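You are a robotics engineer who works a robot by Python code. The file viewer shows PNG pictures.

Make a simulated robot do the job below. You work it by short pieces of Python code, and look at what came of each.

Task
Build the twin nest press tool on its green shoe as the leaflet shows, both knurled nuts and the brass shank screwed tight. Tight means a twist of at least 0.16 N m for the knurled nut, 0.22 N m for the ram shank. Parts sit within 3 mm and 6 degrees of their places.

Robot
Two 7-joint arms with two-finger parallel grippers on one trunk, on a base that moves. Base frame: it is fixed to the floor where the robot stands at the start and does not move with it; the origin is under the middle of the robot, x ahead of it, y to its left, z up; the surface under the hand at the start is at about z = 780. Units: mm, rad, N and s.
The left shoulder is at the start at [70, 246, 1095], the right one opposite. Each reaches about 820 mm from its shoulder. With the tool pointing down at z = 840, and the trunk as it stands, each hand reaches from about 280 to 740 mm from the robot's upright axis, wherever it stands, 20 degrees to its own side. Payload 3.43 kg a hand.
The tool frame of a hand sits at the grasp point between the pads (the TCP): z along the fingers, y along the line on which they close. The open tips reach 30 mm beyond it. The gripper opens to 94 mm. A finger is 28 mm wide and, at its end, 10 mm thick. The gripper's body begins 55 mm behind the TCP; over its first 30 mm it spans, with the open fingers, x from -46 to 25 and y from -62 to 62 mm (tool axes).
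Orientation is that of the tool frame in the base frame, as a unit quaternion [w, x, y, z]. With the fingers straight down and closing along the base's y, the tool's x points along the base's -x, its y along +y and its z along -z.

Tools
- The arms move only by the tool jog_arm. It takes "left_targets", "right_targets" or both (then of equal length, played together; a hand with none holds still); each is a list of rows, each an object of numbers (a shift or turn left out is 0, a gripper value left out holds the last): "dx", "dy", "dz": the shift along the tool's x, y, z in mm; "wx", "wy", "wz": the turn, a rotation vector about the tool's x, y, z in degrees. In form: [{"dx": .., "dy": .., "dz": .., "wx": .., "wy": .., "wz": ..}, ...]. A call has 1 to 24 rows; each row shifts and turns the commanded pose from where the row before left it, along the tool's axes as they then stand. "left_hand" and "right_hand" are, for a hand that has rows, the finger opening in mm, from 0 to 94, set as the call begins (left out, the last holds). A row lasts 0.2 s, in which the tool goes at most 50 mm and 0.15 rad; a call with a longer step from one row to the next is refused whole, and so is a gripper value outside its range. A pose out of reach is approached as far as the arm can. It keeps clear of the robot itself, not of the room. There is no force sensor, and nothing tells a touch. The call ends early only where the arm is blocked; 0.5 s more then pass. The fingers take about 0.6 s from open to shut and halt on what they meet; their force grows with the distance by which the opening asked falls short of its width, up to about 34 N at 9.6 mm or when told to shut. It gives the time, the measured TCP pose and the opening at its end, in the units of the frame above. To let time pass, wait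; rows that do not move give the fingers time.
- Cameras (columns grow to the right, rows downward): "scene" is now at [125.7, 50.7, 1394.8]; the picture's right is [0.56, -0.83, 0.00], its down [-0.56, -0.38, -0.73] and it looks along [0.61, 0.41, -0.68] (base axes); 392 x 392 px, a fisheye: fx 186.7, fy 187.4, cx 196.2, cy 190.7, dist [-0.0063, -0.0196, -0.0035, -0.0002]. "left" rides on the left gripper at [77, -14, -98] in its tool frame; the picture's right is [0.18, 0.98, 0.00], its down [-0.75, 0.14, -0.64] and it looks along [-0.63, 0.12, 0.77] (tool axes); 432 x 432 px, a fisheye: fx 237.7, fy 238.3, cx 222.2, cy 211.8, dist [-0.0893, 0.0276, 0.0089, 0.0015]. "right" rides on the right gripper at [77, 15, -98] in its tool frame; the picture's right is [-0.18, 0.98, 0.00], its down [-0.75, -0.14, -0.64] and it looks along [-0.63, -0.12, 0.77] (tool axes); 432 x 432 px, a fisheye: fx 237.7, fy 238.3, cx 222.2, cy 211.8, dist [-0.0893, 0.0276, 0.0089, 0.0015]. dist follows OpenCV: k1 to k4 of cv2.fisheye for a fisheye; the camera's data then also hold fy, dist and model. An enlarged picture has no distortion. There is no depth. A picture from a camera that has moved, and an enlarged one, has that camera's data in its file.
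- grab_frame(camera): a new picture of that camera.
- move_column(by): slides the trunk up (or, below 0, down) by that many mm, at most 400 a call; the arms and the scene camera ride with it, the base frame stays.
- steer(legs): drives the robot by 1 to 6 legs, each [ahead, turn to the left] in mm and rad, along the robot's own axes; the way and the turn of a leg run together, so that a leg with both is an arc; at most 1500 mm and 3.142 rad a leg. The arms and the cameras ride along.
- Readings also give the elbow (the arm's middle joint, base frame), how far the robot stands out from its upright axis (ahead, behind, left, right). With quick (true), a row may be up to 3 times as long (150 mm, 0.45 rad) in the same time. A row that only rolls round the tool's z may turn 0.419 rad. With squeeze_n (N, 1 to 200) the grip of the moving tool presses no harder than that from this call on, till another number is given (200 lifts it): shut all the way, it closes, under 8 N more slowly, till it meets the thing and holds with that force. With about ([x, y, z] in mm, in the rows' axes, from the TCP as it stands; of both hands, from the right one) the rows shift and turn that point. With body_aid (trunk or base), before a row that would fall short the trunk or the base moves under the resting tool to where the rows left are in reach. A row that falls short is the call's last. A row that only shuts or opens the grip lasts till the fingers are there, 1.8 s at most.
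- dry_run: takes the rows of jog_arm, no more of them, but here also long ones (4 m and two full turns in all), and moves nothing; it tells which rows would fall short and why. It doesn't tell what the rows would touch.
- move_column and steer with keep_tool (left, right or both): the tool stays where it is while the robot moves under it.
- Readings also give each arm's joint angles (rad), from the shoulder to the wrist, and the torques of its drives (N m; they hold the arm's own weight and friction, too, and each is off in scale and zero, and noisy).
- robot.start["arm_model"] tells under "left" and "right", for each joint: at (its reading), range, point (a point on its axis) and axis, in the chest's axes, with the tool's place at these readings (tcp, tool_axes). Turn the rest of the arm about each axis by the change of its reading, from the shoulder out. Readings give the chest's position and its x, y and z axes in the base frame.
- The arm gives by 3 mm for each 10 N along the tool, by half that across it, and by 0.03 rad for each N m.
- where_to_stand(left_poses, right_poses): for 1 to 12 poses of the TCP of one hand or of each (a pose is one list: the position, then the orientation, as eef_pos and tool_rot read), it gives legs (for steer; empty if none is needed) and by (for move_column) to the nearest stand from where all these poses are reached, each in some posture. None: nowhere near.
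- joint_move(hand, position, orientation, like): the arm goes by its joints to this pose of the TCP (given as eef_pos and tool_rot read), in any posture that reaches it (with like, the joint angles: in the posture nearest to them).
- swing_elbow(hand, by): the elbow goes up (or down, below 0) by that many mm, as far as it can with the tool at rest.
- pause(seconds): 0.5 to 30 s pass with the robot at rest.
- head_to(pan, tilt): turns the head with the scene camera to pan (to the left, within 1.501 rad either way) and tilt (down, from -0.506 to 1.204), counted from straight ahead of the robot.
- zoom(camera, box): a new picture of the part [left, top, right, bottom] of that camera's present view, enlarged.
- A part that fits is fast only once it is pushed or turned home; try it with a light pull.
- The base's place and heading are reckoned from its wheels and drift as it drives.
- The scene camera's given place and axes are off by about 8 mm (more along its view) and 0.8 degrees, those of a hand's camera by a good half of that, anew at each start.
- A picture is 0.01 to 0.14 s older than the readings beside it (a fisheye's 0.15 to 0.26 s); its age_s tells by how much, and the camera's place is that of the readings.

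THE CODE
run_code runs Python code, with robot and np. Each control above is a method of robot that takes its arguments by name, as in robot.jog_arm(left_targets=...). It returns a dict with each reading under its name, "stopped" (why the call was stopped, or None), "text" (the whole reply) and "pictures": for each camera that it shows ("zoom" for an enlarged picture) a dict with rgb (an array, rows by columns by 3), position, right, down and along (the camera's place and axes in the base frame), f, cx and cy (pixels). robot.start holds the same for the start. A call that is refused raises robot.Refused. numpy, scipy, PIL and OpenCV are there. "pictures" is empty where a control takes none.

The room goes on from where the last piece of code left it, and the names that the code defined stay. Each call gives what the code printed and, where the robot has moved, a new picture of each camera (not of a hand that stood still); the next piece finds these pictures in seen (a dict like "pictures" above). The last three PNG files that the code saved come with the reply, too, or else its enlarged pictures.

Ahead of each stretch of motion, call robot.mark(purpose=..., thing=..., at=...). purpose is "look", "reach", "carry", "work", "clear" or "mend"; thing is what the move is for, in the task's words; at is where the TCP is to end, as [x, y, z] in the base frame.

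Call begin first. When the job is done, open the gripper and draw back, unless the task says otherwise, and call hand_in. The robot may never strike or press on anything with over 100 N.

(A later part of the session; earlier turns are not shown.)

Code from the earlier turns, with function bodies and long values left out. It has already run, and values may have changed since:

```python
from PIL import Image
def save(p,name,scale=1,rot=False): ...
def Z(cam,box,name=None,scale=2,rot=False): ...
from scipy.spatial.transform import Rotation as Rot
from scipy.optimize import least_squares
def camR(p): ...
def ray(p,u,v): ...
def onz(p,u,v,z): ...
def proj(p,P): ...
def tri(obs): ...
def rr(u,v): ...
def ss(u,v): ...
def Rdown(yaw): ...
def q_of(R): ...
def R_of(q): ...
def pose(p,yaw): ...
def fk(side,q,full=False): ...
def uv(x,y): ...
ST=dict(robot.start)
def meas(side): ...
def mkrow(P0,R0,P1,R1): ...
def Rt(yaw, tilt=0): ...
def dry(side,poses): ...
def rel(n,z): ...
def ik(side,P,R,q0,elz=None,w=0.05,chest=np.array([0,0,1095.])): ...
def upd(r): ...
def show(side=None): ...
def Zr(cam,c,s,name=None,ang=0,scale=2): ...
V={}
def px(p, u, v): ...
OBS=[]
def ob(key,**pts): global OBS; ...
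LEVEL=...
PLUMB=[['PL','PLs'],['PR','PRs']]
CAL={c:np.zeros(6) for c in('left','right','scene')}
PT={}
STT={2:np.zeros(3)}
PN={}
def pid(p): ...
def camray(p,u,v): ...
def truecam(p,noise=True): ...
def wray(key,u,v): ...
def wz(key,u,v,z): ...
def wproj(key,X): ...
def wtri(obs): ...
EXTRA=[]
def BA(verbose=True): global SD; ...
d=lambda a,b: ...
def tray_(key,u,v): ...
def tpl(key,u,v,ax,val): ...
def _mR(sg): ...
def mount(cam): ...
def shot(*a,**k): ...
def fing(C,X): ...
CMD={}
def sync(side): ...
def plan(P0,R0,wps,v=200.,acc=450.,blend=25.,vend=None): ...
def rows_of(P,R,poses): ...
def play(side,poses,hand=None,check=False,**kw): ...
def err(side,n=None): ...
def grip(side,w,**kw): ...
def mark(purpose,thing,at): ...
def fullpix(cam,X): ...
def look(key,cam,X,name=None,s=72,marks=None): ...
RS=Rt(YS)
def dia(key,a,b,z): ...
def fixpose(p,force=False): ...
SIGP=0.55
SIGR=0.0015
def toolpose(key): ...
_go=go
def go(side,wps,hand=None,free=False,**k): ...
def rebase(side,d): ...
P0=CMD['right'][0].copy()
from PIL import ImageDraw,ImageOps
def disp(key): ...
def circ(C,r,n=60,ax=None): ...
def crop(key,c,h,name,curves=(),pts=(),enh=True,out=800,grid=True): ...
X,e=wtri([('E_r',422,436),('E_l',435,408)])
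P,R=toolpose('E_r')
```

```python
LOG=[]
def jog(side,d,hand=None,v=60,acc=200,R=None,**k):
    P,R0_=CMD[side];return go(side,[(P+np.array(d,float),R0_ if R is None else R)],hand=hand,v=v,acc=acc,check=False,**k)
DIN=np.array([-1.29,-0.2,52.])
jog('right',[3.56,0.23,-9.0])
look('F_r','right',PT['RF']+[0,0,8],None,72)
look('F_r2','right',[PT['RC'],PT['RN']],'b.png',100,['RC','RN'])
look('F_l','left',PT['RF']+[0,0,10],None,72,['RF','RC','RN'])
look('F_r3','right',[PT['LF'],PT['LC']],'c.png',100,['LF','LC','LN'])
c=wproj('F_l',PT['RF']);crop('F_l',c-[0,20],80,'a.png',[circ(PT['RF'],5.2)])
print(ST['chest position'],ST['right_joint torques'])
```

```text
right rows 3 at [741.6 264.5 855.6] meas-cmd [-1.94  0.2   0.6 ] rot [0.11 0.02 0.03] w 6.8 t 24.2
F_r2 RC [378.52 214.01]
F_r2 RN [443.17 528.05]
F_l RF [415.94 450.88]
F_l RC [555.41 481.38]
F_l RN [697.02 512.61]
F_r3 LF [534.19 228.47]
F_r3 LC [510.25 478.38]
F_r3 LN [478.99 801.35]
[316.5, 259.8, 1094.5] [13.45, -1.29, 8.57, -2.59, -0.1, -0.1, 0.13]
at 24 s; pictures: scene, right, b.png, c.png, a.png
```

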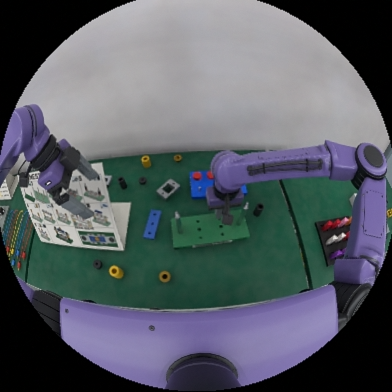

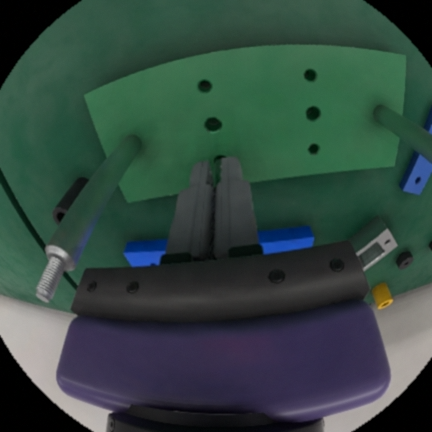

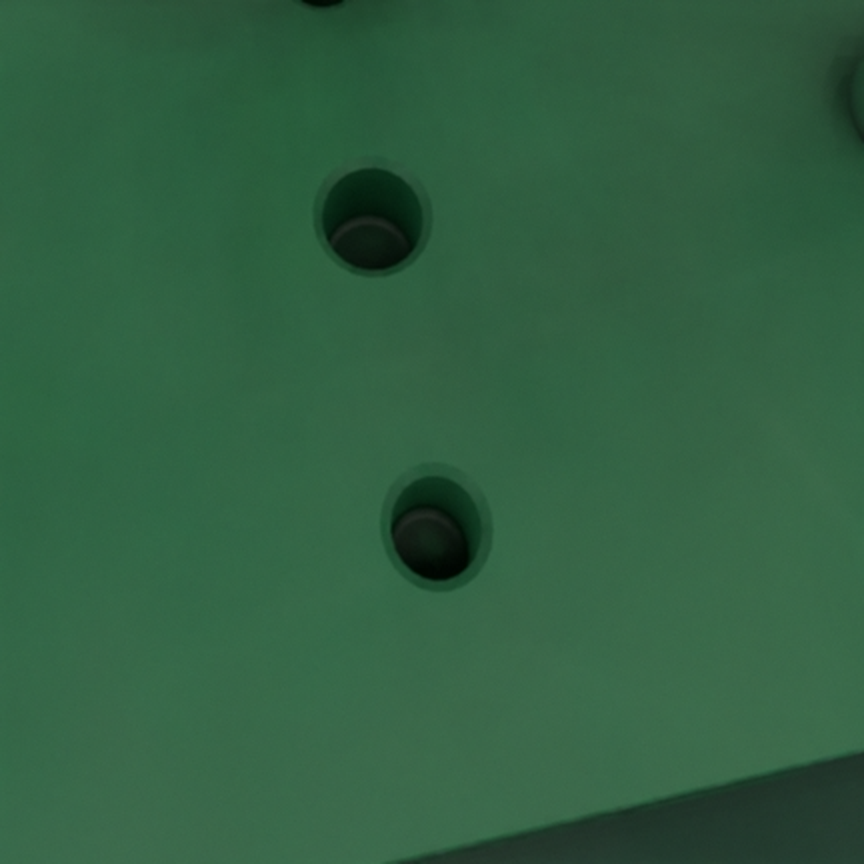

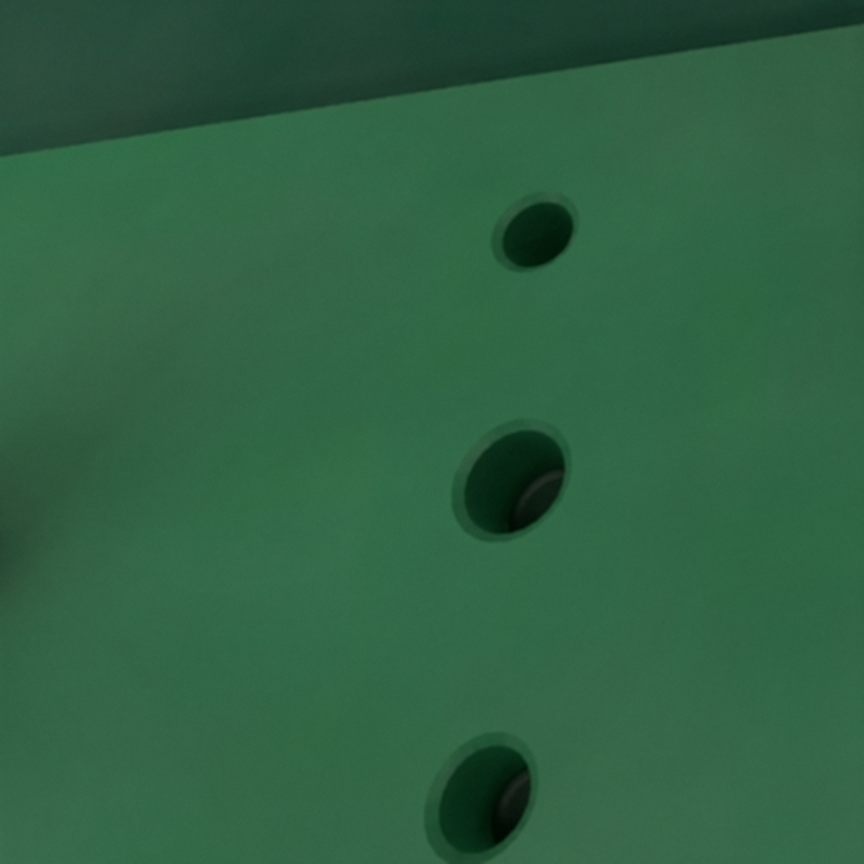

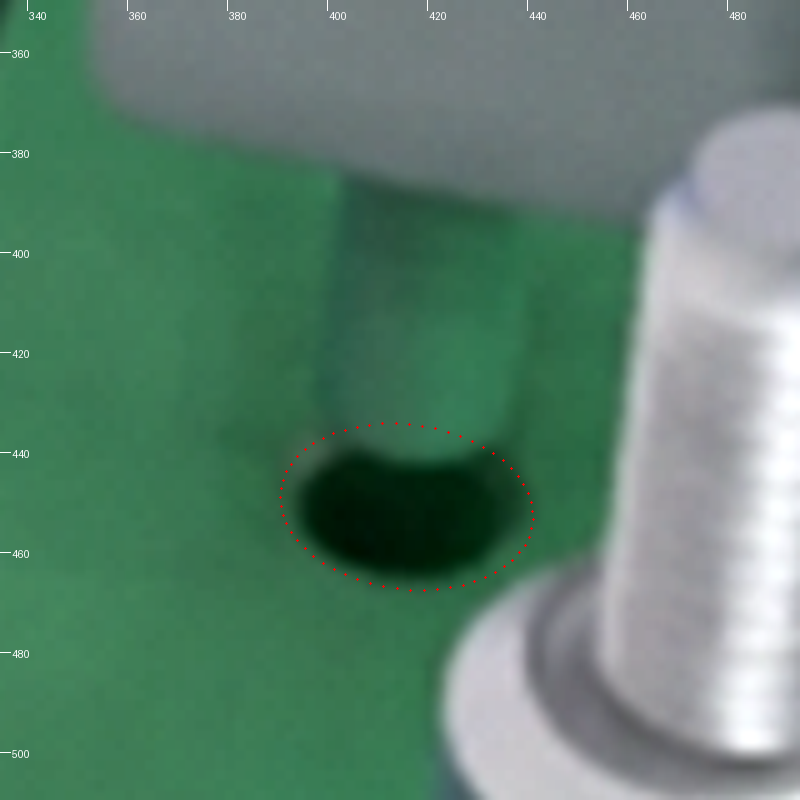

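```python
from scipy.ndimage import gaussian_filter,map_coordinates
def gray(key,w=(.3,.5,.2)):
    return np.asarray(disp(key)).astype(float)@np.array(w)
def findcirc(key,C,r,search=24,pol=1,arc=None,w=(.3,.5,.2),sig=1.5,more=()):
    # pol=1: darker inside. returns image shift and score
    g=gaussian_filter(np.log(gray(key,w)+8),sig)
    q=[];nn=[]
    for C_,r_,pol_,arc_ in [(C,r,pol,arc)]+list(more):
        t=np.linspace(0,2*np.pi,72,endpoint=False) if arc_ is None else np.radians(np.linspace(*arc_,50))
        e=np.c_[np.cos(t),np.sin(t),0*t];a=wproj(key,C_+r_*e);b=wproj(key,C_+r_*np.c_[np.cos(t+.01),np.sin(t+.01),0*t])
        tg=b-a;n=np.c_[tg[:,1],-tg[:,0]];n/=np.linalg.norm(n,axis=1)[:,None]
        n*=np.sign(((a-wproj(key,C_))*n).sum(1))[:,None];q.append(a);nn.append(n*(pol_ if pol_ else 1))
    q=np.vstack(q);n=np.vstack(nn)
    def sc(s):
        s=np.atleast_2d(s);A=q[None]+s[:,None]+2*n[None];B=q[None]+s[:,None]-2*n[None]
        dd=map_coordinates(g,[A[...,1],A[...,0]],order=1,mode='nearest')-map_coordinates(g,[B[...,1],B[...,0]],order=1,mode='nearest')
        if pol==0: dd=np.abs(dd)
        return (np.sign(dd)*np.sqrt(np.abs(dd))).mean(1)
    G=np.mgrid[-search:search+1:1.5,-search:search+1:1.5].reshape(2,-1).T;s=G[np.argmax(sc(G))]
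    G=s+np.mgrid[-1.5:1.51:.25,-1.5:1.51:.25].reshape(2,-1).T;v=sc(G)
    return G[np.argmax(v)],v.max()
HOLE={n:(4.25,1.) for n in('LF','LN','RF','RN')};HOLE.update(LC=(5.25,1.),RC=(5.25,1.))
def autoholes(key,names,thr=0.25,search=24):
    for n in names:
        r,dz=HOLE[n];c=wproj(key,PT[n])
        if not(30<c[0]<834 and 30<c[1]<834): continue
        s,v=findcirc(key,PT[n]-[0,0,dz],r,search)
        print(key,n,'shift',s,'score %.2f'%v,'px',c+s)
        if v>thr: ob(key,**{n:tuple(c+s)})
def resect(keys,verbose=True):
    # pose of one standing camera from known points only
    p=V[keys[0]];i=pid(p);oo=[o for o in OBS if pid(V[o[0]])==i and o[1] in PT]
    def f(x):
        PN[i]=x;r=[]
        for k,n,u,v in oo:
            o,d=wray(k,u,v);w=PT[n]-o;r+=list((w/np.linalg.norm(w)-d)/0.0008)
        return r+list(x/([.7]*3+[SIGR]*3))
    s=least_squares(f,np.zeros(6),x_scale=[1,1,1,.002,.002,.002]);PN[i]=s.x
    if p['cam']=='scene': return
    P,R=toolpose(keys[0])
    if verbose: print('resect',p['cam'],P,'n',len(oo),'chi2 %.1f'%(2*s.cost),'true-cmd',P-CMD[p['cam']][0] if p['cam'] in CMD else None)
    return P,R
autoholes('F_r2',['RC','RN']);autoholes('F_r3',['LF','LC','LN'])
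P,R=resect(['F_r2']);X=P+R@DIN;print('dowel rim',X,'hole-dowel',PT['RF']-X)
```

```text
F_r2 RC shift [-6.25  0.25] score 0.69 px [372.27 214.26]
F_r2 RN shift [-6.75 -3.75] score 0.67 px [436.42 524.3 ]
F_r3 LF shift [0.5 2. ] score 0.73 px [534.69 230.47]
F_r3 LC shift [ 1.   -0.25] score 0.72 px [511.25 478.13]
F_r3 LN shift [ 1.75 -4.5 ] score 0.65 px [480.74 796.85]
resect right [740.71 263.8  856.69] n 5 chi2 5.9 true-cmd [-2.83 -0.5   1.69]
dowel rim [741.93 264.16 804.69] hole-dowel [-0.33  0.52 -4.46]
at 24 s; pictures: none, as the robot has not moved
```

```python
def where(side,tag,names=('RC','RN','LF','LC','LN'),verbose=True):
    groups=[g for g in (['RF','RC','RN'],['LF','LC','LN']) ]
    keys=[]
    for i,g in enumerate(groups):
        g=[n for n in g if n in names]
        if not g: continue
        c=np.array(fullpix(side,[PT[n] for n in g]));ok=np.linalg.norm(c-[222,212],axis=1)<205
        g=[n for n,o in zip(g,ok) if o]
        if not g: continue
        c=c[ok];s=max(72,np.ptp(c,axis=0).max()+45)
        k=f'{tag}_{side[0]}{i}';shot(k,side,np.clip((c.max(0)+c.min(0))/2,s/2,432-s/2),s);keys.append(k)
        for n in g:
            r,dz=HOLE[n];cc=wproj(k,PT[n]);sh,v=findcirc(k,PT[n]-[0,0,dz],r,30)
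            if v>0.5: ob(k,**{n:tuple(cc+sh)})
            elif verbose: print('weak',n,v)
    return resect(keys,verbose)
mark('work','dowel pin',CMD['right'][0]-[0,0,21])
jog('right',[-0.3,0.4,-21.0],v=40)
P,R=where('right','G');print(ST['right_joint torques'])
look('G_r','right',PT['RF']+[0,0,8],'a.png',72)
look('G_l','left',PT['RF']+[0,0,10],'b.png',72)
```

```text
right rows 4 at [740.8 263.6 838. ] meas-cmd [-2.44 -1.1   4.  ] rot [-0.02  0.11 -0.08] w 6.8 t 25.3
resect right [740.58 264.41 837.85] n 5 chi2 1.3 true-cmd [-2.66 -0.29  3.85]
[12.02, -1.88, 6.16, -3.36, -0.7, 0.16, 0.18]
at 25 s; pictures: scene, right, a.png, b.png
```

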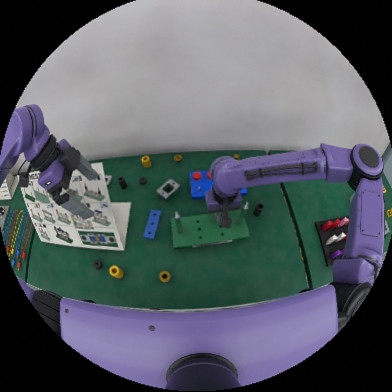

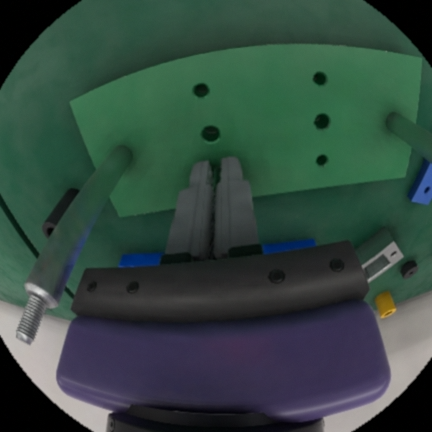

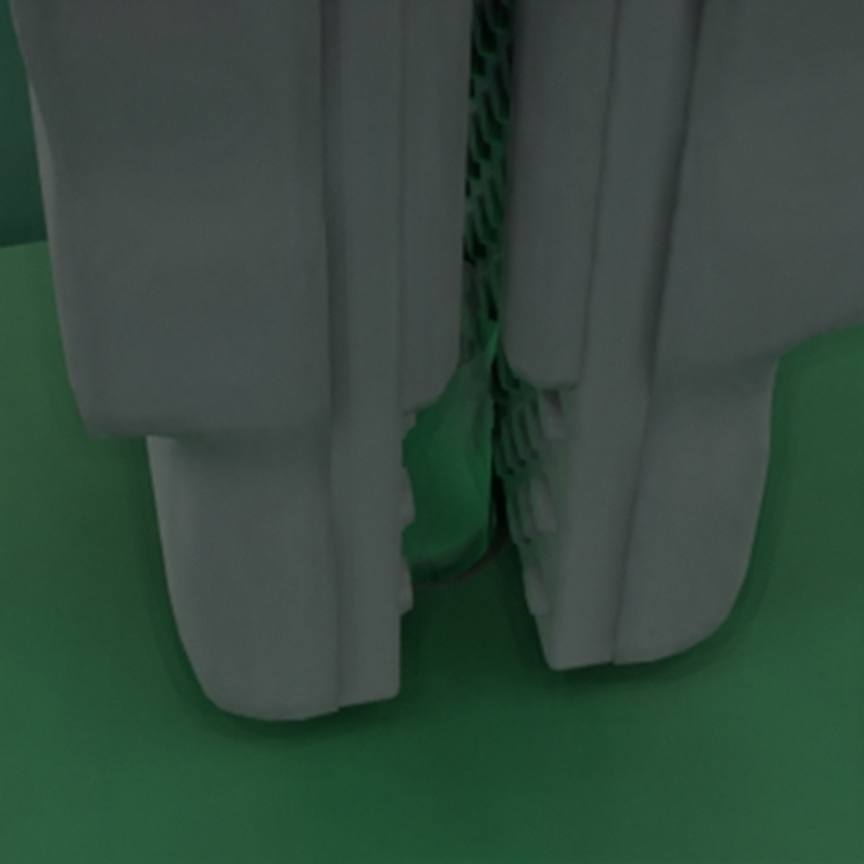

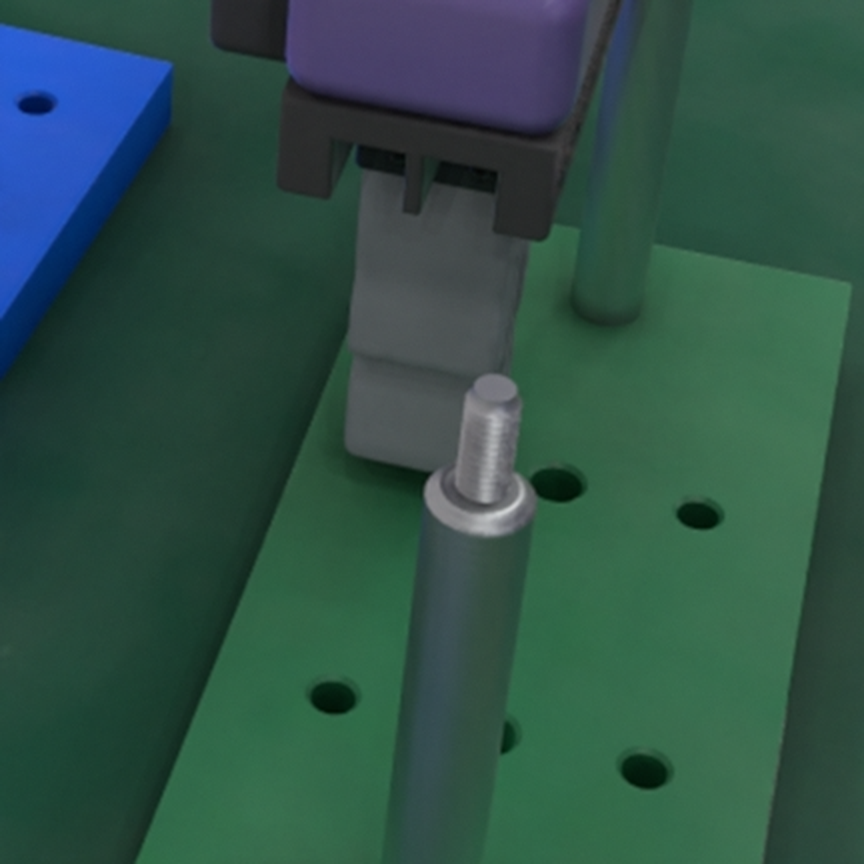

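```python
jog('right',[0,0,-5.0],v=20)
P,R=where('right','H');print(ST['right_joint torques'])
look('H_r','right',PT['RF']+[0,0,8],'a.png',72)
```

```text
right rows 2 at [741.  265.1 835. ] meas-cmd [-2.24  0.4   6.  ] rot [ 0.02 -0.11  0.03] w 6.8 t 26.1
resect right [740.8  264.71 836.92] n 5 chi2 5.4 true-cmd [-2.44  0.01  7.92]
[8.98, -1.93, 4.72, -3.09, -0.7, 0.3, 0.12]
at 26 s; pictures: scene, a.png
```

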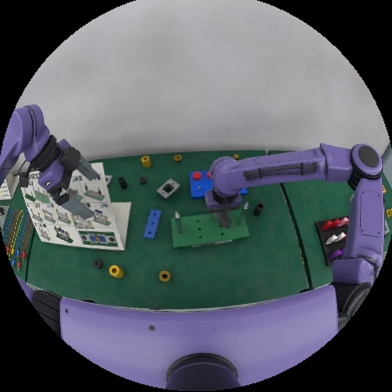

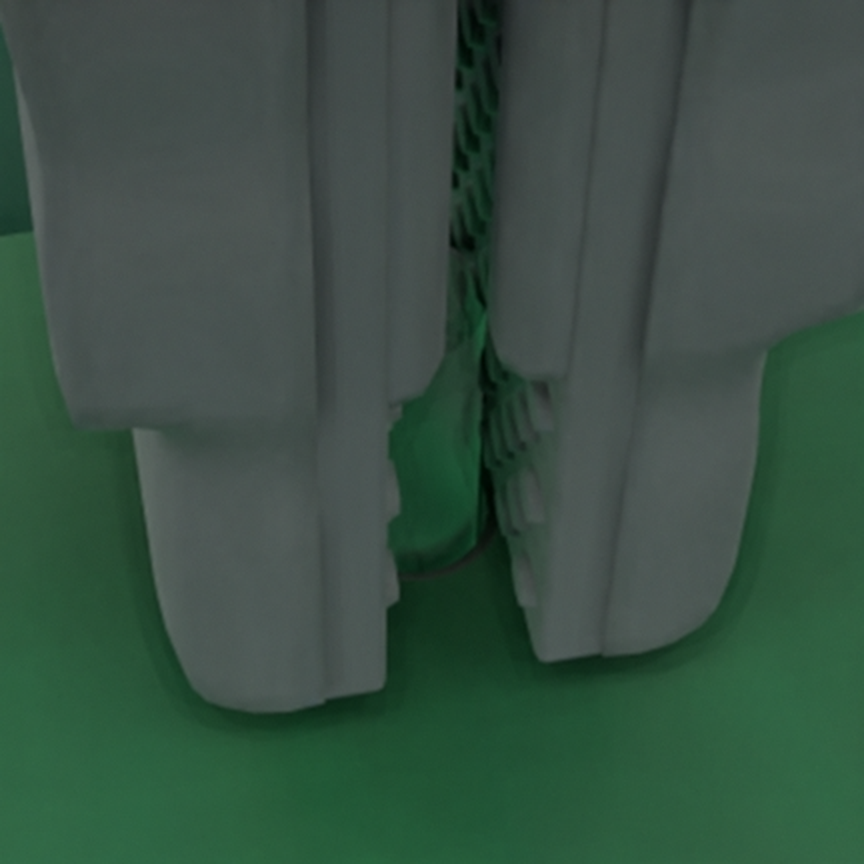

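```python
jog('right',[0,0,10.5],v=25)
P,R=where('right','I');print(ST['right_joint torques'])
look('I_r','right',PT['RF']+[0,0,8],'a.png',72)
```

```text
right rows 3 at [741.3 263.9 839.9] meas-cmd [-1.94 -0.8   0.4 ] rot [0.21 0.15 0.03] w 6.8 t 27.2
resect right [741.38 264.26 839.35] n 5 chi2 2.5 true-cmd [-1.86 -0.44 -0.15]
[14.73, -0.78, 9.2, -3.5, -0.48, -0.54, 0.16]
at 27 s; pictures: scene, right, a.png
```

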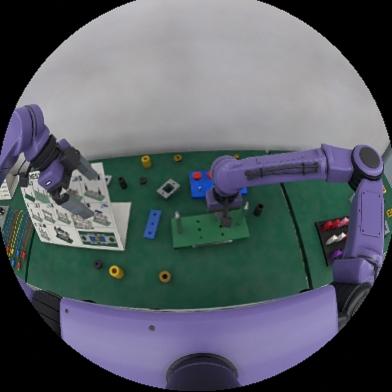

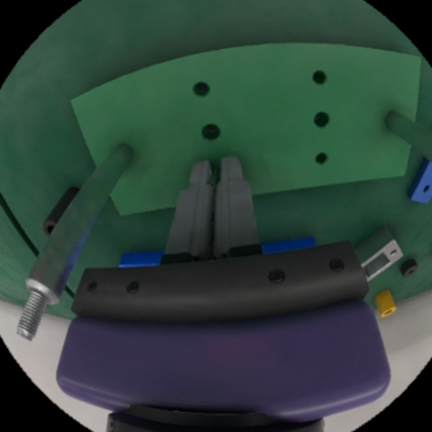

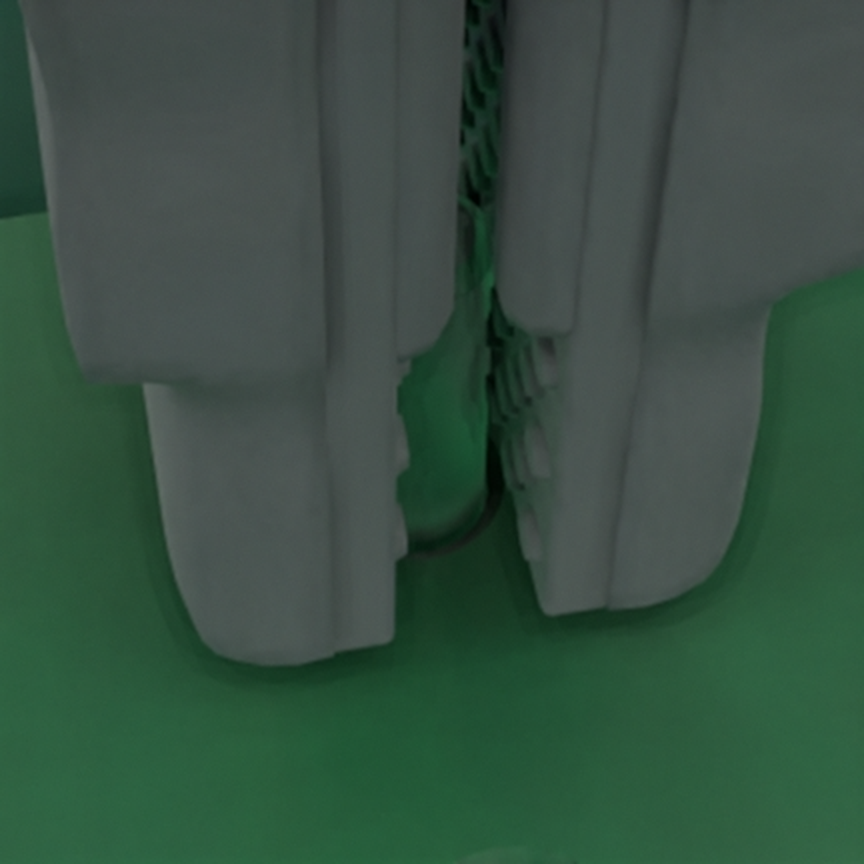

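```python
mark('work','dowel pin',[741,264.5,837])
P0=CMD['right'][0].copy()
go('right',[(P0+[-0.3,0,17],RS)],v=50,acc=200,check=False)
go('right',[(np.r_[P0[:2]+[-0.2,0.1],823.5],RS)],v=35,acc=200,check=False)
P,R=where('right','J');print(ST['right_joint torques'])
look('J_r','right',PT['RF']+[0,0,8],'a.png',72)
```

```text
right rows 3 at [743.2 264.8 856.3] meas-cmd [ 0.26  0.1  -0.2 ] rot [ 0.24 -0.08 -0.08] w 6.8 t 28.3
right rows 6 at [741.9 265.  832. ] meas-cmd [-1.14  0.2   8.5 ] rot [ 0.28 -0.3   0.15] w 6.9 t 29.8
resect right [740.52 264.51 833.78] n 5 chi2 12.7 true-cmd [-2.52 -0.29 10.28]
[7.96, -2.53, 3.78, -1.48, 0.22, 0.27, 0.11]
at 30 s; pictures: scene, right, a.png
```

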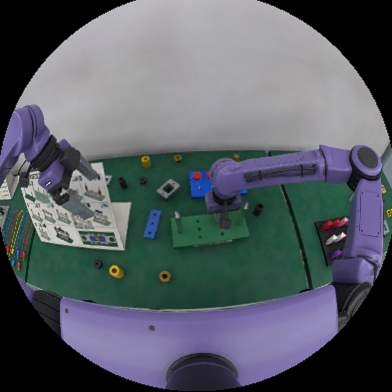

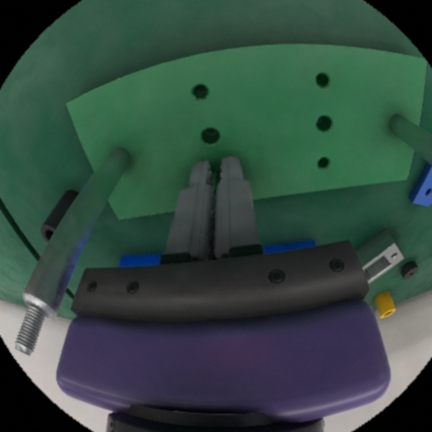

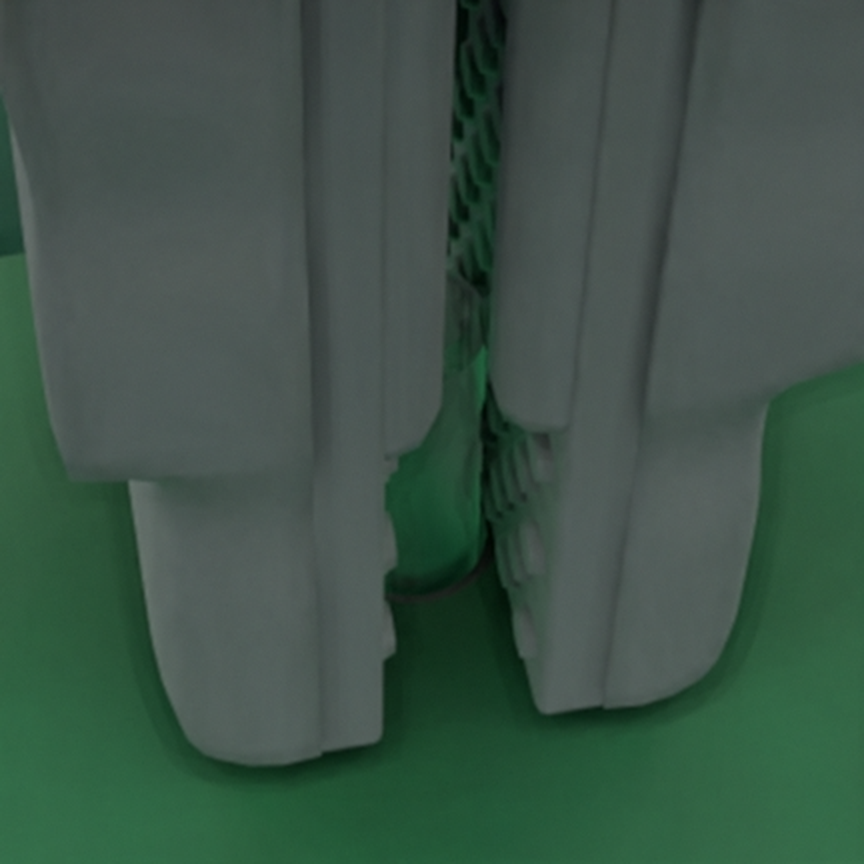

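```python
jog('right',[0,0,13.0],v=25)
P,R=where('right','K');print(ST['right_joint torques'])
look('K_r','right',PT['RF']+[0,0,8],'a.png',72)
```

```text
right rows 4 at [741.9 264.5 837.8] meas-cmd [-1.14 -0.3   1.3 ] rot [ 0.13 -0.1  -0.08] w 6.8 t 31.0
resect right [741.02 264.77 834.5 ] n 5 chi2 14.5 true-cmd [-2.02 -0.03 -2.  ]
[14.69, -0.67, 9.06, -2.03, 0.08, -0.06, 0.09]
at 31 s; pictures: scene, right, a.png
```

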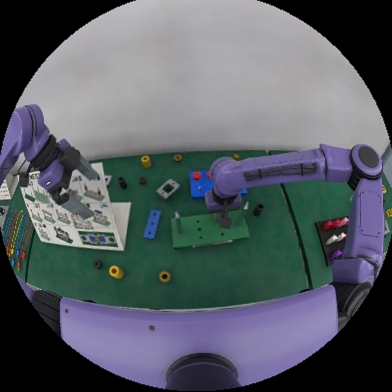

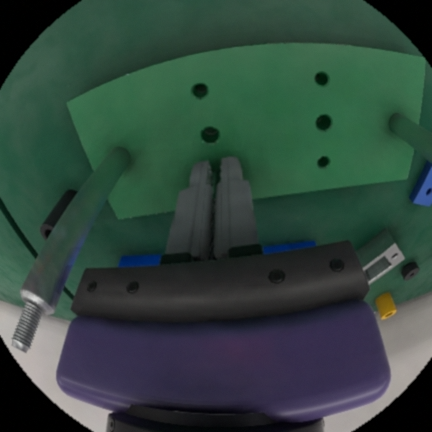

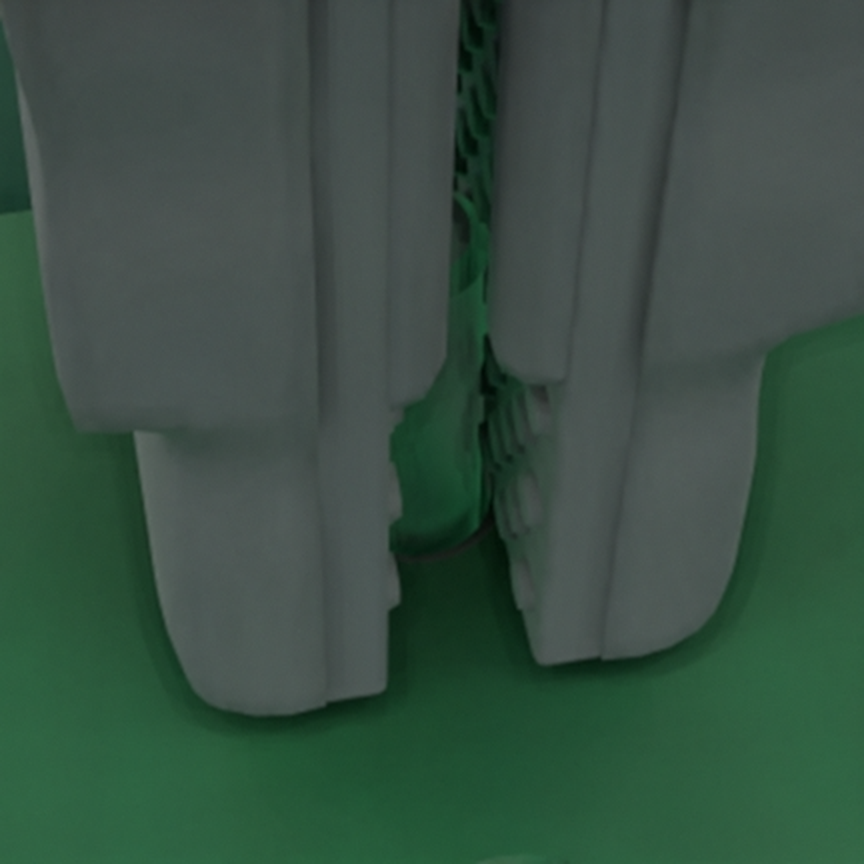

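```python
P,R=where('right','K2');print(V['K2_r0']['age_s'],V['K2_r0']['pos_rep']-V['K_r0']['pos_rep'])
upd(robot.pause(seconds=0.5));err('right')
P,R=where('right','K3');print(ST['right_joint torques'])
look('K3_r','right',PT['RF']+[0,0,8],'a.png',72)
```

```text
resect right [741.03 264.79 834.4 ] n 10 chi2 15.4 true-cmd [-2.01 -0.01 -2.1 ]
0.23 [0. 0. 0.]
right rows None at [741.9 264.4 838.2] meas-cmd [-1.14 -0.4   1.7 ] rot [ 0.23  0.04 -0.08] w 6.8 t 31.5
resect right [741.12 264.76 836.89] n 5 chi2 1.0 true-cmd [-1.92 -0.05  0.39]
[14.14, -0.39, 8.77, -2.23, -0.08, -0.15, 0.12]
at 32 s; pictures: scene, a.png
```

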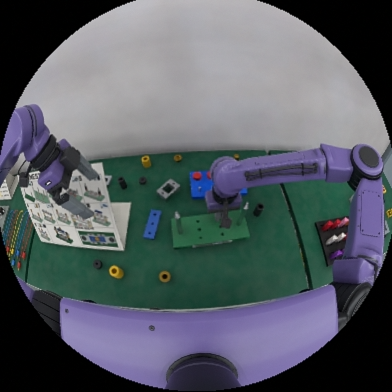

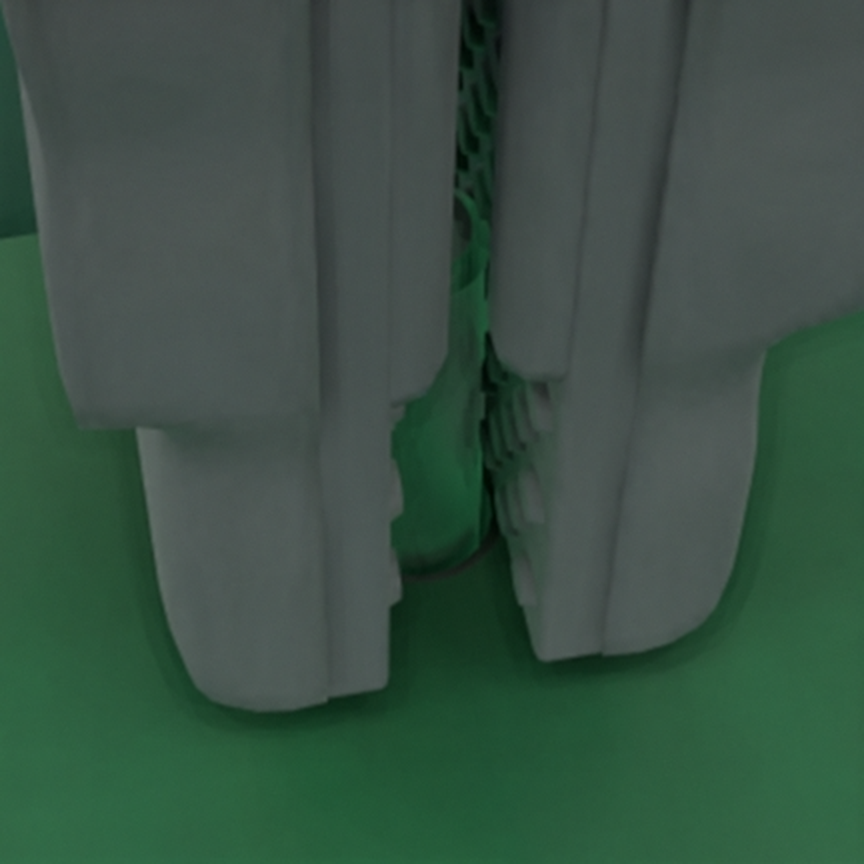

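```python
STALE={pid(V[k]) for k in V if k.split('_')[0] in('B','C','D','E','F','G','H','I','J','K','K2') and V[k]['cam']=='right'}
OBS=[o for o in OBS if not(o[0].split('_')[0] in('F','G','H','I','J','K','K2'))]
def settle(): upd(robot.pause(seconds=0.5))
mark('carry','dowel pin',[741,264.6,832.4])
jog('right',[0,0,-4.6],v=25)
mark('clear','dowel pin',[741,264.6,890])
grip('right',26)
rebase('right',[-1.7,-0.1,0.2])
P0=CMD['right'][0].copy()
P=np.r_[(PT['D3'][:2]*2+PT['T3'][:2])/3,837.0]
mark('reach','dowel pin',P)
go('right',[(np.r_[P0[:2],892],RS,25),(np.r_[P[:2],892],RS,35),(P,RS)],v=180)
settle();err('right')
look('L_r','right',PT['D3']-[0,0,8],'a.png',72,['D3','T3'])
look('L_r2','right',[PT['D2'],PT['D1']],'b.png',100,['D2','T2','D1','T1'])
look('L_r3','right',PT['T4'],'c.png',72,['T4','tNR'])
```

```text
right rows 2 at [743.2 264.9 832.4] meas-cmd [0.16 0.1  0.5 ] rot [ 0.    0.   -0.08] w 6.8 t 32.4
right rows None at [742.8 266.1 832.1] meas-cmd [-0.24  1.3   0.2 ] rot [ 0.02 -0.11 -0.08] w 26.5 t 32.9
right rows 9 at [870.9 251.7 838.1] meas-cmd [-0.96 -0.7   1.1 ] rot [ 0.11  0.02 -0.08] w 26.3 t 35.3
right rows None at [870.7 251.8 838. ] meas-cmd [-1.16 -0.6   1.  ] rot [ 0.11  0.02 -0.08] w 26.3 t 35.8
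L_r D3 [415.84 326.22]
L_r T3 [414.42 531.81]
L_r2 D2 [739.18 356.  ]
L_r2 T2 [787.09 456.65]
L_r2 D1 [227.72 411.01]
L_r2 T1 [332.3  506.24]
L_r3 T4 [379.14 392.8 ]
L_r3 tNR [948.35 670.58]
at 36 s; pictures: scene, right, a.png, b.png, c.png
```

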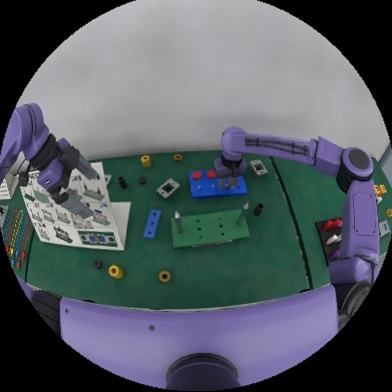

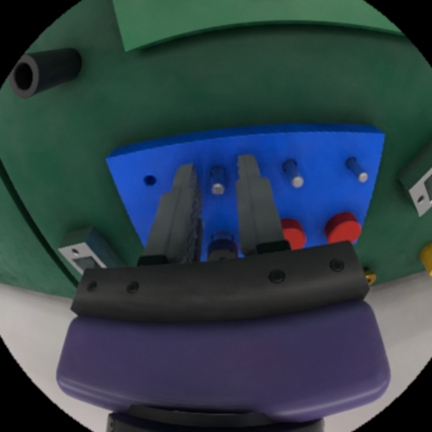

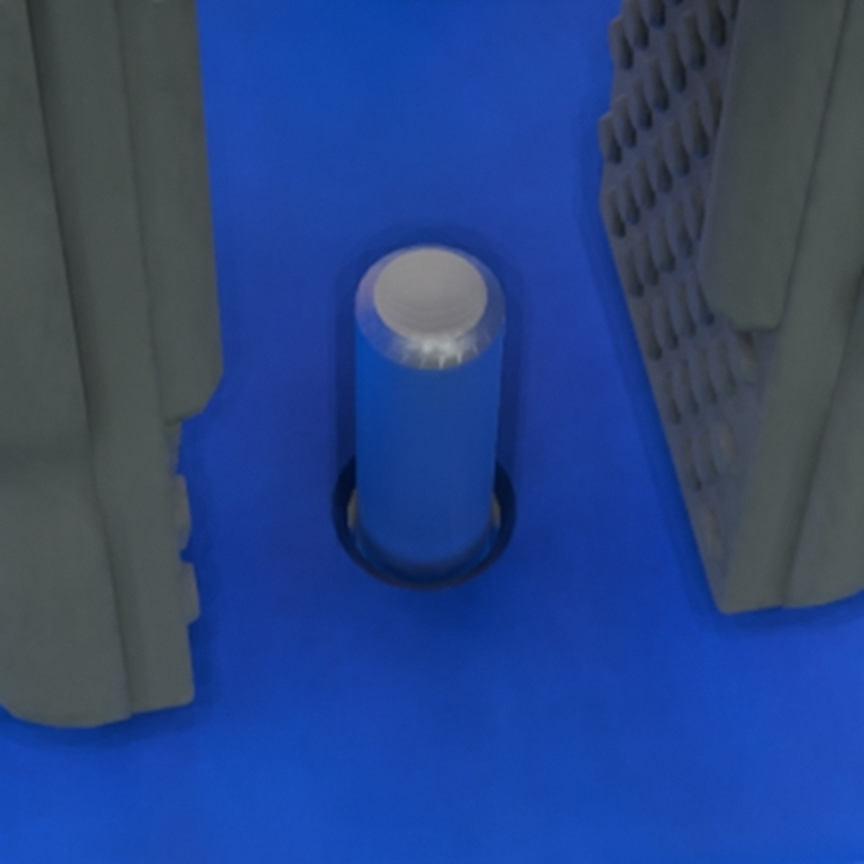

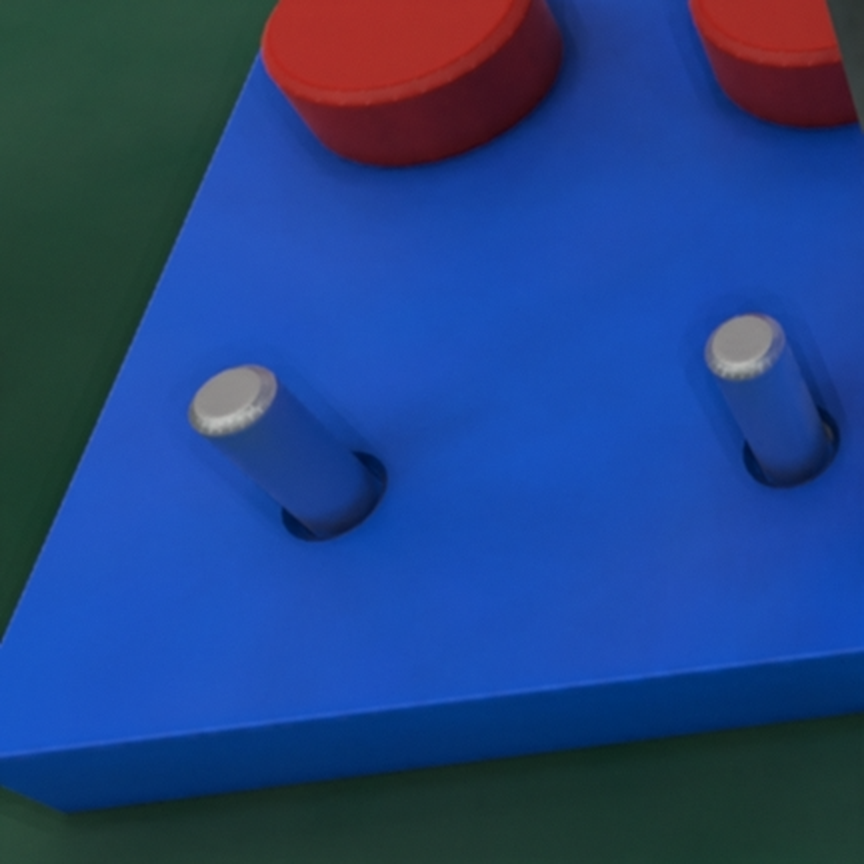

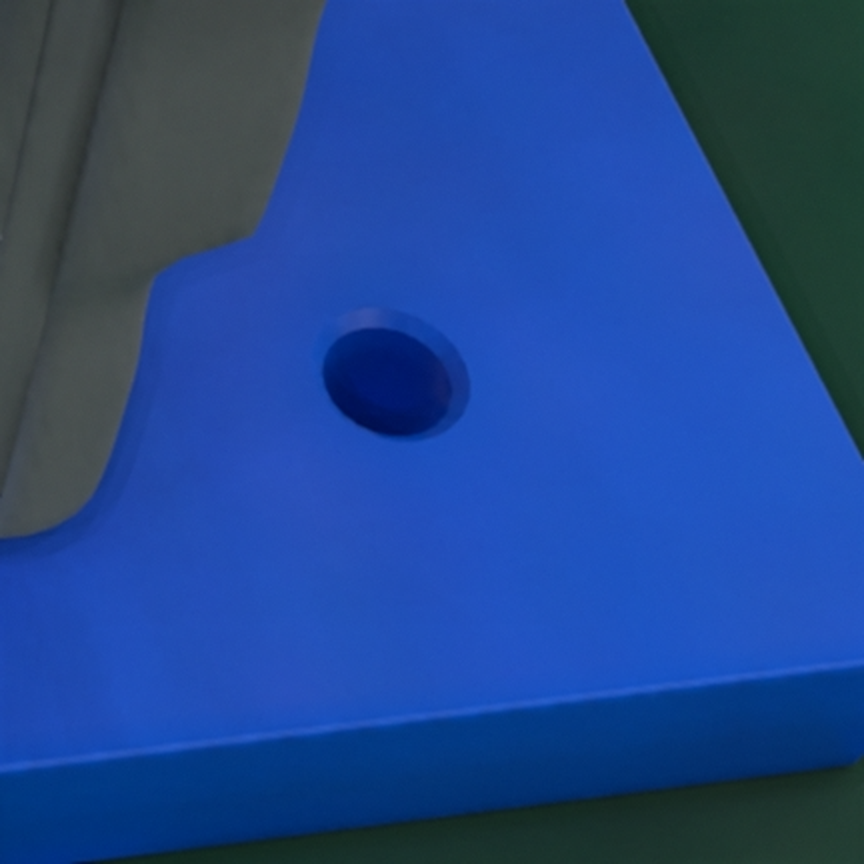

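```python
import inspect
def BA(verbose=True):
    cnt={}
    for k,n,u,v in OBS: cnt.setdefault(n,set()).add(pid(V[k]))
    names=[n for n in cnt if len(cnt[n])>1 or any(n in g for g in LEVEL)]
    ob_=[o for o in OBS if o[1] in names]
    for n in names:
        if n not in PT:
            oo=[(k,u,v) for k,m,u,v in ob_ if m==n]
            PT[n]=wtri(oo)[0] if len(cnt[n])>1 else wz(*oo[0],810)
    cams=['left','right','scene'];pids=sorted({pid(V[o[0]]) for o in ob_});stands=sorted({V[o[0]]['stand'] for o in ob_})
    ci=np.array([cams.index(V[o[0]]['cam']) for o in ob_]);pi=np.array([pids.index(pid(V[o[0]])) for o in ob_]);si=np.array([stands.index(V[o[0]]['stand']) for o in ob_]);ni=np.array([names.index(o[1]) for o in ob_])
    R0=np.array([camR(V[o[0]]) for o in ob_]);O0=np.array([V[o[0]]['position'] for o in ob_],float);D=np.array([camray(V[o[0]],o[2],o[3]) for o in ob_])
    sg=np.array([0.0009 if V[o[0]]['cam']!='scene' else 0.0012 for o in ob_])
    x0=np.concatenate([CAL[c] for c in cams]+[PN.get(p,np.zeros(6)) for p in pids]+[STT.get(s,np.zeros(3)) for s in stands]+[PT[n] for n in names])
    a=18;b=a+6*len(pids);c=b+3*len(stands)
    cs=np.array([[4]*3+[.008]*3,[4]*3+[.008]*3,[8]*3+[.014]*3]);ss_=np.array([[1e-3,1e-3,1e-6] if s==2 else [15,15,.03] for s in stands])
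    ps=np.array([[.8]*3+[.002]*3 if p[0]=='scene' else [1.2,1.,3.]+[SIGR]*3 if p in STALE else [SIGP]*3+[SIGR]*3 for p in pids])
    c0=np.array([700.,280,0])
    LV=[[names.index(n) for n in g if n in names] for g in LEVEL];PLB=[[names.index(n) for n in g if n in names] for g in PLUMB]
    def f(x,det=False):
        C=x[:a].reshape(3,6);N=x[a:b].reshape(-1,6);S=x[b:c].reshape(-1,3);X=x[c:].reshape(-1,3)
        o=O0+np.einsum('nij,nj->ni',R0,C[ci,:3])+N[pi,:3]
        d=np.einsum('nij,nj->ni',Rot.from_rotvec(C[:,3:]).as_matrix()[ci],D)
        d=np.einsum('nij,nj->ni',R0,d);d=np.einsum('nij,nj->ni',Rot.from_rotvec(N[:,3:]).as_matrix()[pi],d)
        Rz=Rot.from_rotvec(np.c_[np.zeros((len(S),2)),S[:,2]]).as_matrix()[si]
        o=np.einsum('nij,nj->ni',Rz,o-c0)+c0+np.c_[S[si,:2],np.zeros(len(si))];d=np.einsum('nij,nj->ni',Rz,d)
        w=X[ni]-o;L=np.linalg.norm(w,axis=1);e=(w/L[:,None]-d)
        if det: return np.linalg.norm(e,axis=1)*L
        r=[(e/sg[:,None]).ravel(),(C/cs).ravel(),(N/ps).ravel(),(S/ss_).ravel()]
        for g in LV:
            if len(g)>1: z=X[g,2];r.append((z-z.mean())/0.1)
        for g in PLB:
            if len(g)>1: z=X[g,:2];r.append(((z-z.mean(0))/0.05).ravel())
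        for fn in EXTRA: r.append(np.atleast_1d(fn(dict(zip(cams,C)),dict(zip(names,X)))))
        return np.concatenate(r)
    x=x0.copy();sc=np.concatenate([cs.ravel(),ps.ravel(),ss_.ravel(),np.ones(3*len(names))])
    for it in range(6):
        r=f(x);J=np.empty((len(r),len(x)))
        for j in range(len(x)):
            y=x.copy();y[j]+=sc[j]*1e-3;J[:,j]=(f(y)-r)/1e-3
        w=1/np.sqrt(np.maximum(1,np.abs(r)/2.5));Jw=J*w[:,None]
        H=Jw.T@Jw+1e-6*np.eye(len(x));dx=-np.linalg.solve(H,Jw.T@(r*w));x=x+dx*sc
        if np.abs(dx).max()<0.02: break
    sd=np.sqrt(np.diag(np.linalg.inv(H)))*sc
    for i,cn in enumerate(cams): CAL[cn]=x[6*i:6*i+6]
    for i,p in enumerate(pids): PN[p]=x[a+6*i:a+6*i+6]
    for i,s in enumerate(stands): STT[s]=x[b+3*i:b+3*i+3]
    for i,n in enumerate(names): PT[n]=x[c+3*i:c+3*i+3];SD[n]=sd[c+3*i:c+3*i+3]
    e=f(x,True)
    if verbose:
        for i,cn in enumerate(cams): print(cn,CAL[cn][:3],np.degrees(CAL[cn][3:]),'sd',sd[6*i:6*i+3],np.degrees(sd[6*i+3:6*i+6]))
        print('rms mm %.2f'%np.sqrt((e**2).mean()),'worst',[(ob_[i][0],ob_[i][1],round(float(e[i]),2)) for i in np.argsort(-e)[:5]],'chi2',round((f(x)**2).sum()),'n',2*len(ob_))
ob('L_r',D3=(431,293),T3=(424,509));ob('L_r2',D2=(744,340),T2=(791,446),D1=(231,395),T1=(334,495));ob('L_r3',T4=(395,374))
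SIGP=0.6
BA()
for n in ['LF','RF','PR','D1','T1','D2','T2','D3','T3','D4','T4']: print(n,PT[n],SD[n])
P,R=toolpose('L_r');print(P,P-CMD['right'][0],'dowel top in tool',R.T@(PT['D3']-P),R.T@(PT['T3']-P))
```

```text
left [ 2.02 -0.3  -6.56] [ 0.13  0.26 -0.32] sd [0.41 0.42 1.16] [0.1  0.12 0.12]
right [ 2.07 -1.03 -1.94] [ 0.19 -0.06 -0.33] sd [0.37 0.49 1.1 ] [0.15 0.12 0.1 ]
scene [-4.38  3.47 17.07] [-0.05 -0.32  0.12] sd [1.97 1.85 1.93] [0.19 0.19 0.17]
rms mm 0.24 worst [('A_s_tray', 'T3', 0.72), ('A_s_shoe', 'PRs', 0.7), ('s1_tray', 'D3', 0.63), ('A_s_tray', 'T4', 0.6), ('s1_tray', 'T4', 0.54)] chi2 70 n 280
LF [720.26 332.9  800.54] [0.69 0.42 0.92]
RF [742.27 264.48 800.57] [0.73 0.4  0.93]
PR [733.67 196.94 929.69] [0.74 0.41 0.9 ]
D1 [847.01 348.72 818.21] [0.66 0.44 0.94]
T1 [846.92 348.69 796.89] [0.68 0.44 0.95]
D2 [859.75 300.52 818.25] [0.68 0.4  0.94]
T2 [859.42 300.45 796.87] [0.7  0.4  0.95]
D3 [872.41 252.3  818.27] [0.72 0.39 0.95]
T3 [872.08 252.15 796.87] [0.74 0.4  0.95]
D4 [885.32 203.91 818.26] [0.78 0.44 0.95]
T4 [884.76 203.76 796.88] [0.79 0.45 0.96]
[870.15 252.96 838.72] [-1.72  0.56  1.72] dowel top in tool [-1.98 -1.37 20.44] [-1.65 -1.46 41.85]
at 36 s; pictures: none, as the robot has not moved
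```

```python
e=R.T@((2*PT['D3']+PT['T3'])/3-P)
jog('right',R@np.array([e[0],e[1],0.8]),v=20)
grip('right',0)
P0=CMD['right'][0].copy()
P=np.r_[PT['RN'][:2],859.]+[1.0,0,0]
mark('carry','dowel pin',np.r_[P[:2],837])
go('right',[(np.r_[P0[:2],893],RS,30),(np.r_[P[:2],893],RS,25),(P,RS)],v=180)
settle()
P,R=where('right','M',('RC','LF','LC','LN'))
def twoviews(tag,side,X,h=110,hl=70,curves=()):
    o='left' if side=='right' else 'right'
    look(tag+'_'+side[0],side,X,None,72);look(tag+'_'+o[0],o,X,None,72)
    crop(tag+'_'+side[0],wproj(tag+'_'+side[0],X),h,'a.png',curves);crop(tag+'_'+o[0],wproj(tag+'_'+o[0],X),hl,'b.png',curves)
look('M_l','left',PT['RN']+[0,0,8],None,72);autoholes('M_l',['RC','LF','LN']);resect(['M_l'],False)
X=P+R@np.array([0,0,52.7])
look('M_r','right',X,None,72)
for k,h,n in (('M_r',130,'a.png'),('M_l',70,'b.png')): crop(k,wproj(k,X),h,n,[circ(X,4),circ(PT['RN'],5.2)])
print(X,PT['RN']-X,wproj('M_r',X),wproj('M_l',X))
save(V['M_l'],'c.png',2,True)
```

```text
right rows 2 at [873.2 250.8 837.1] meas-cmd [-0.87 -0.84  0.91] rot [ 0.11  0.02 -0.08] w 26.3 t 36.5
right rows None at [873.2 251.3 837. ] meas-cmd [-0.87 -0.34  0.81] rot [ 0.11  0.02 -0.08] w 6.5 t 37.2
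right rows 10 at [689.6 248.  856.1] meas-cmd [ 1.51  1.2  -2.9 ] rot [ 0.    0.   -0.08] w 6.5 t 39.6
weak RC 0.04620672685218184
resect right [689.7  247.24 856.91] n 3 chi2 1.6 true-cmd [ 1.61  0.45 -2.09]
M_l RC shift [-3.75 -2.5 ] score 0.77 px [262.41 408.22]
M_l LF shift [-5.25 -1.75] score 0.80 px [ 47.23 613.12]
M_l LN shift [-4.5 -2. ] score 0.81 px [347.19 684.17]
[689.65 247.22 804.21] [-2.57 -0.43 -3.65] [417.67 410.68] [388.81 421.82]
at 40 s; pictures: scene, right, a.png, b.png, c.png
```

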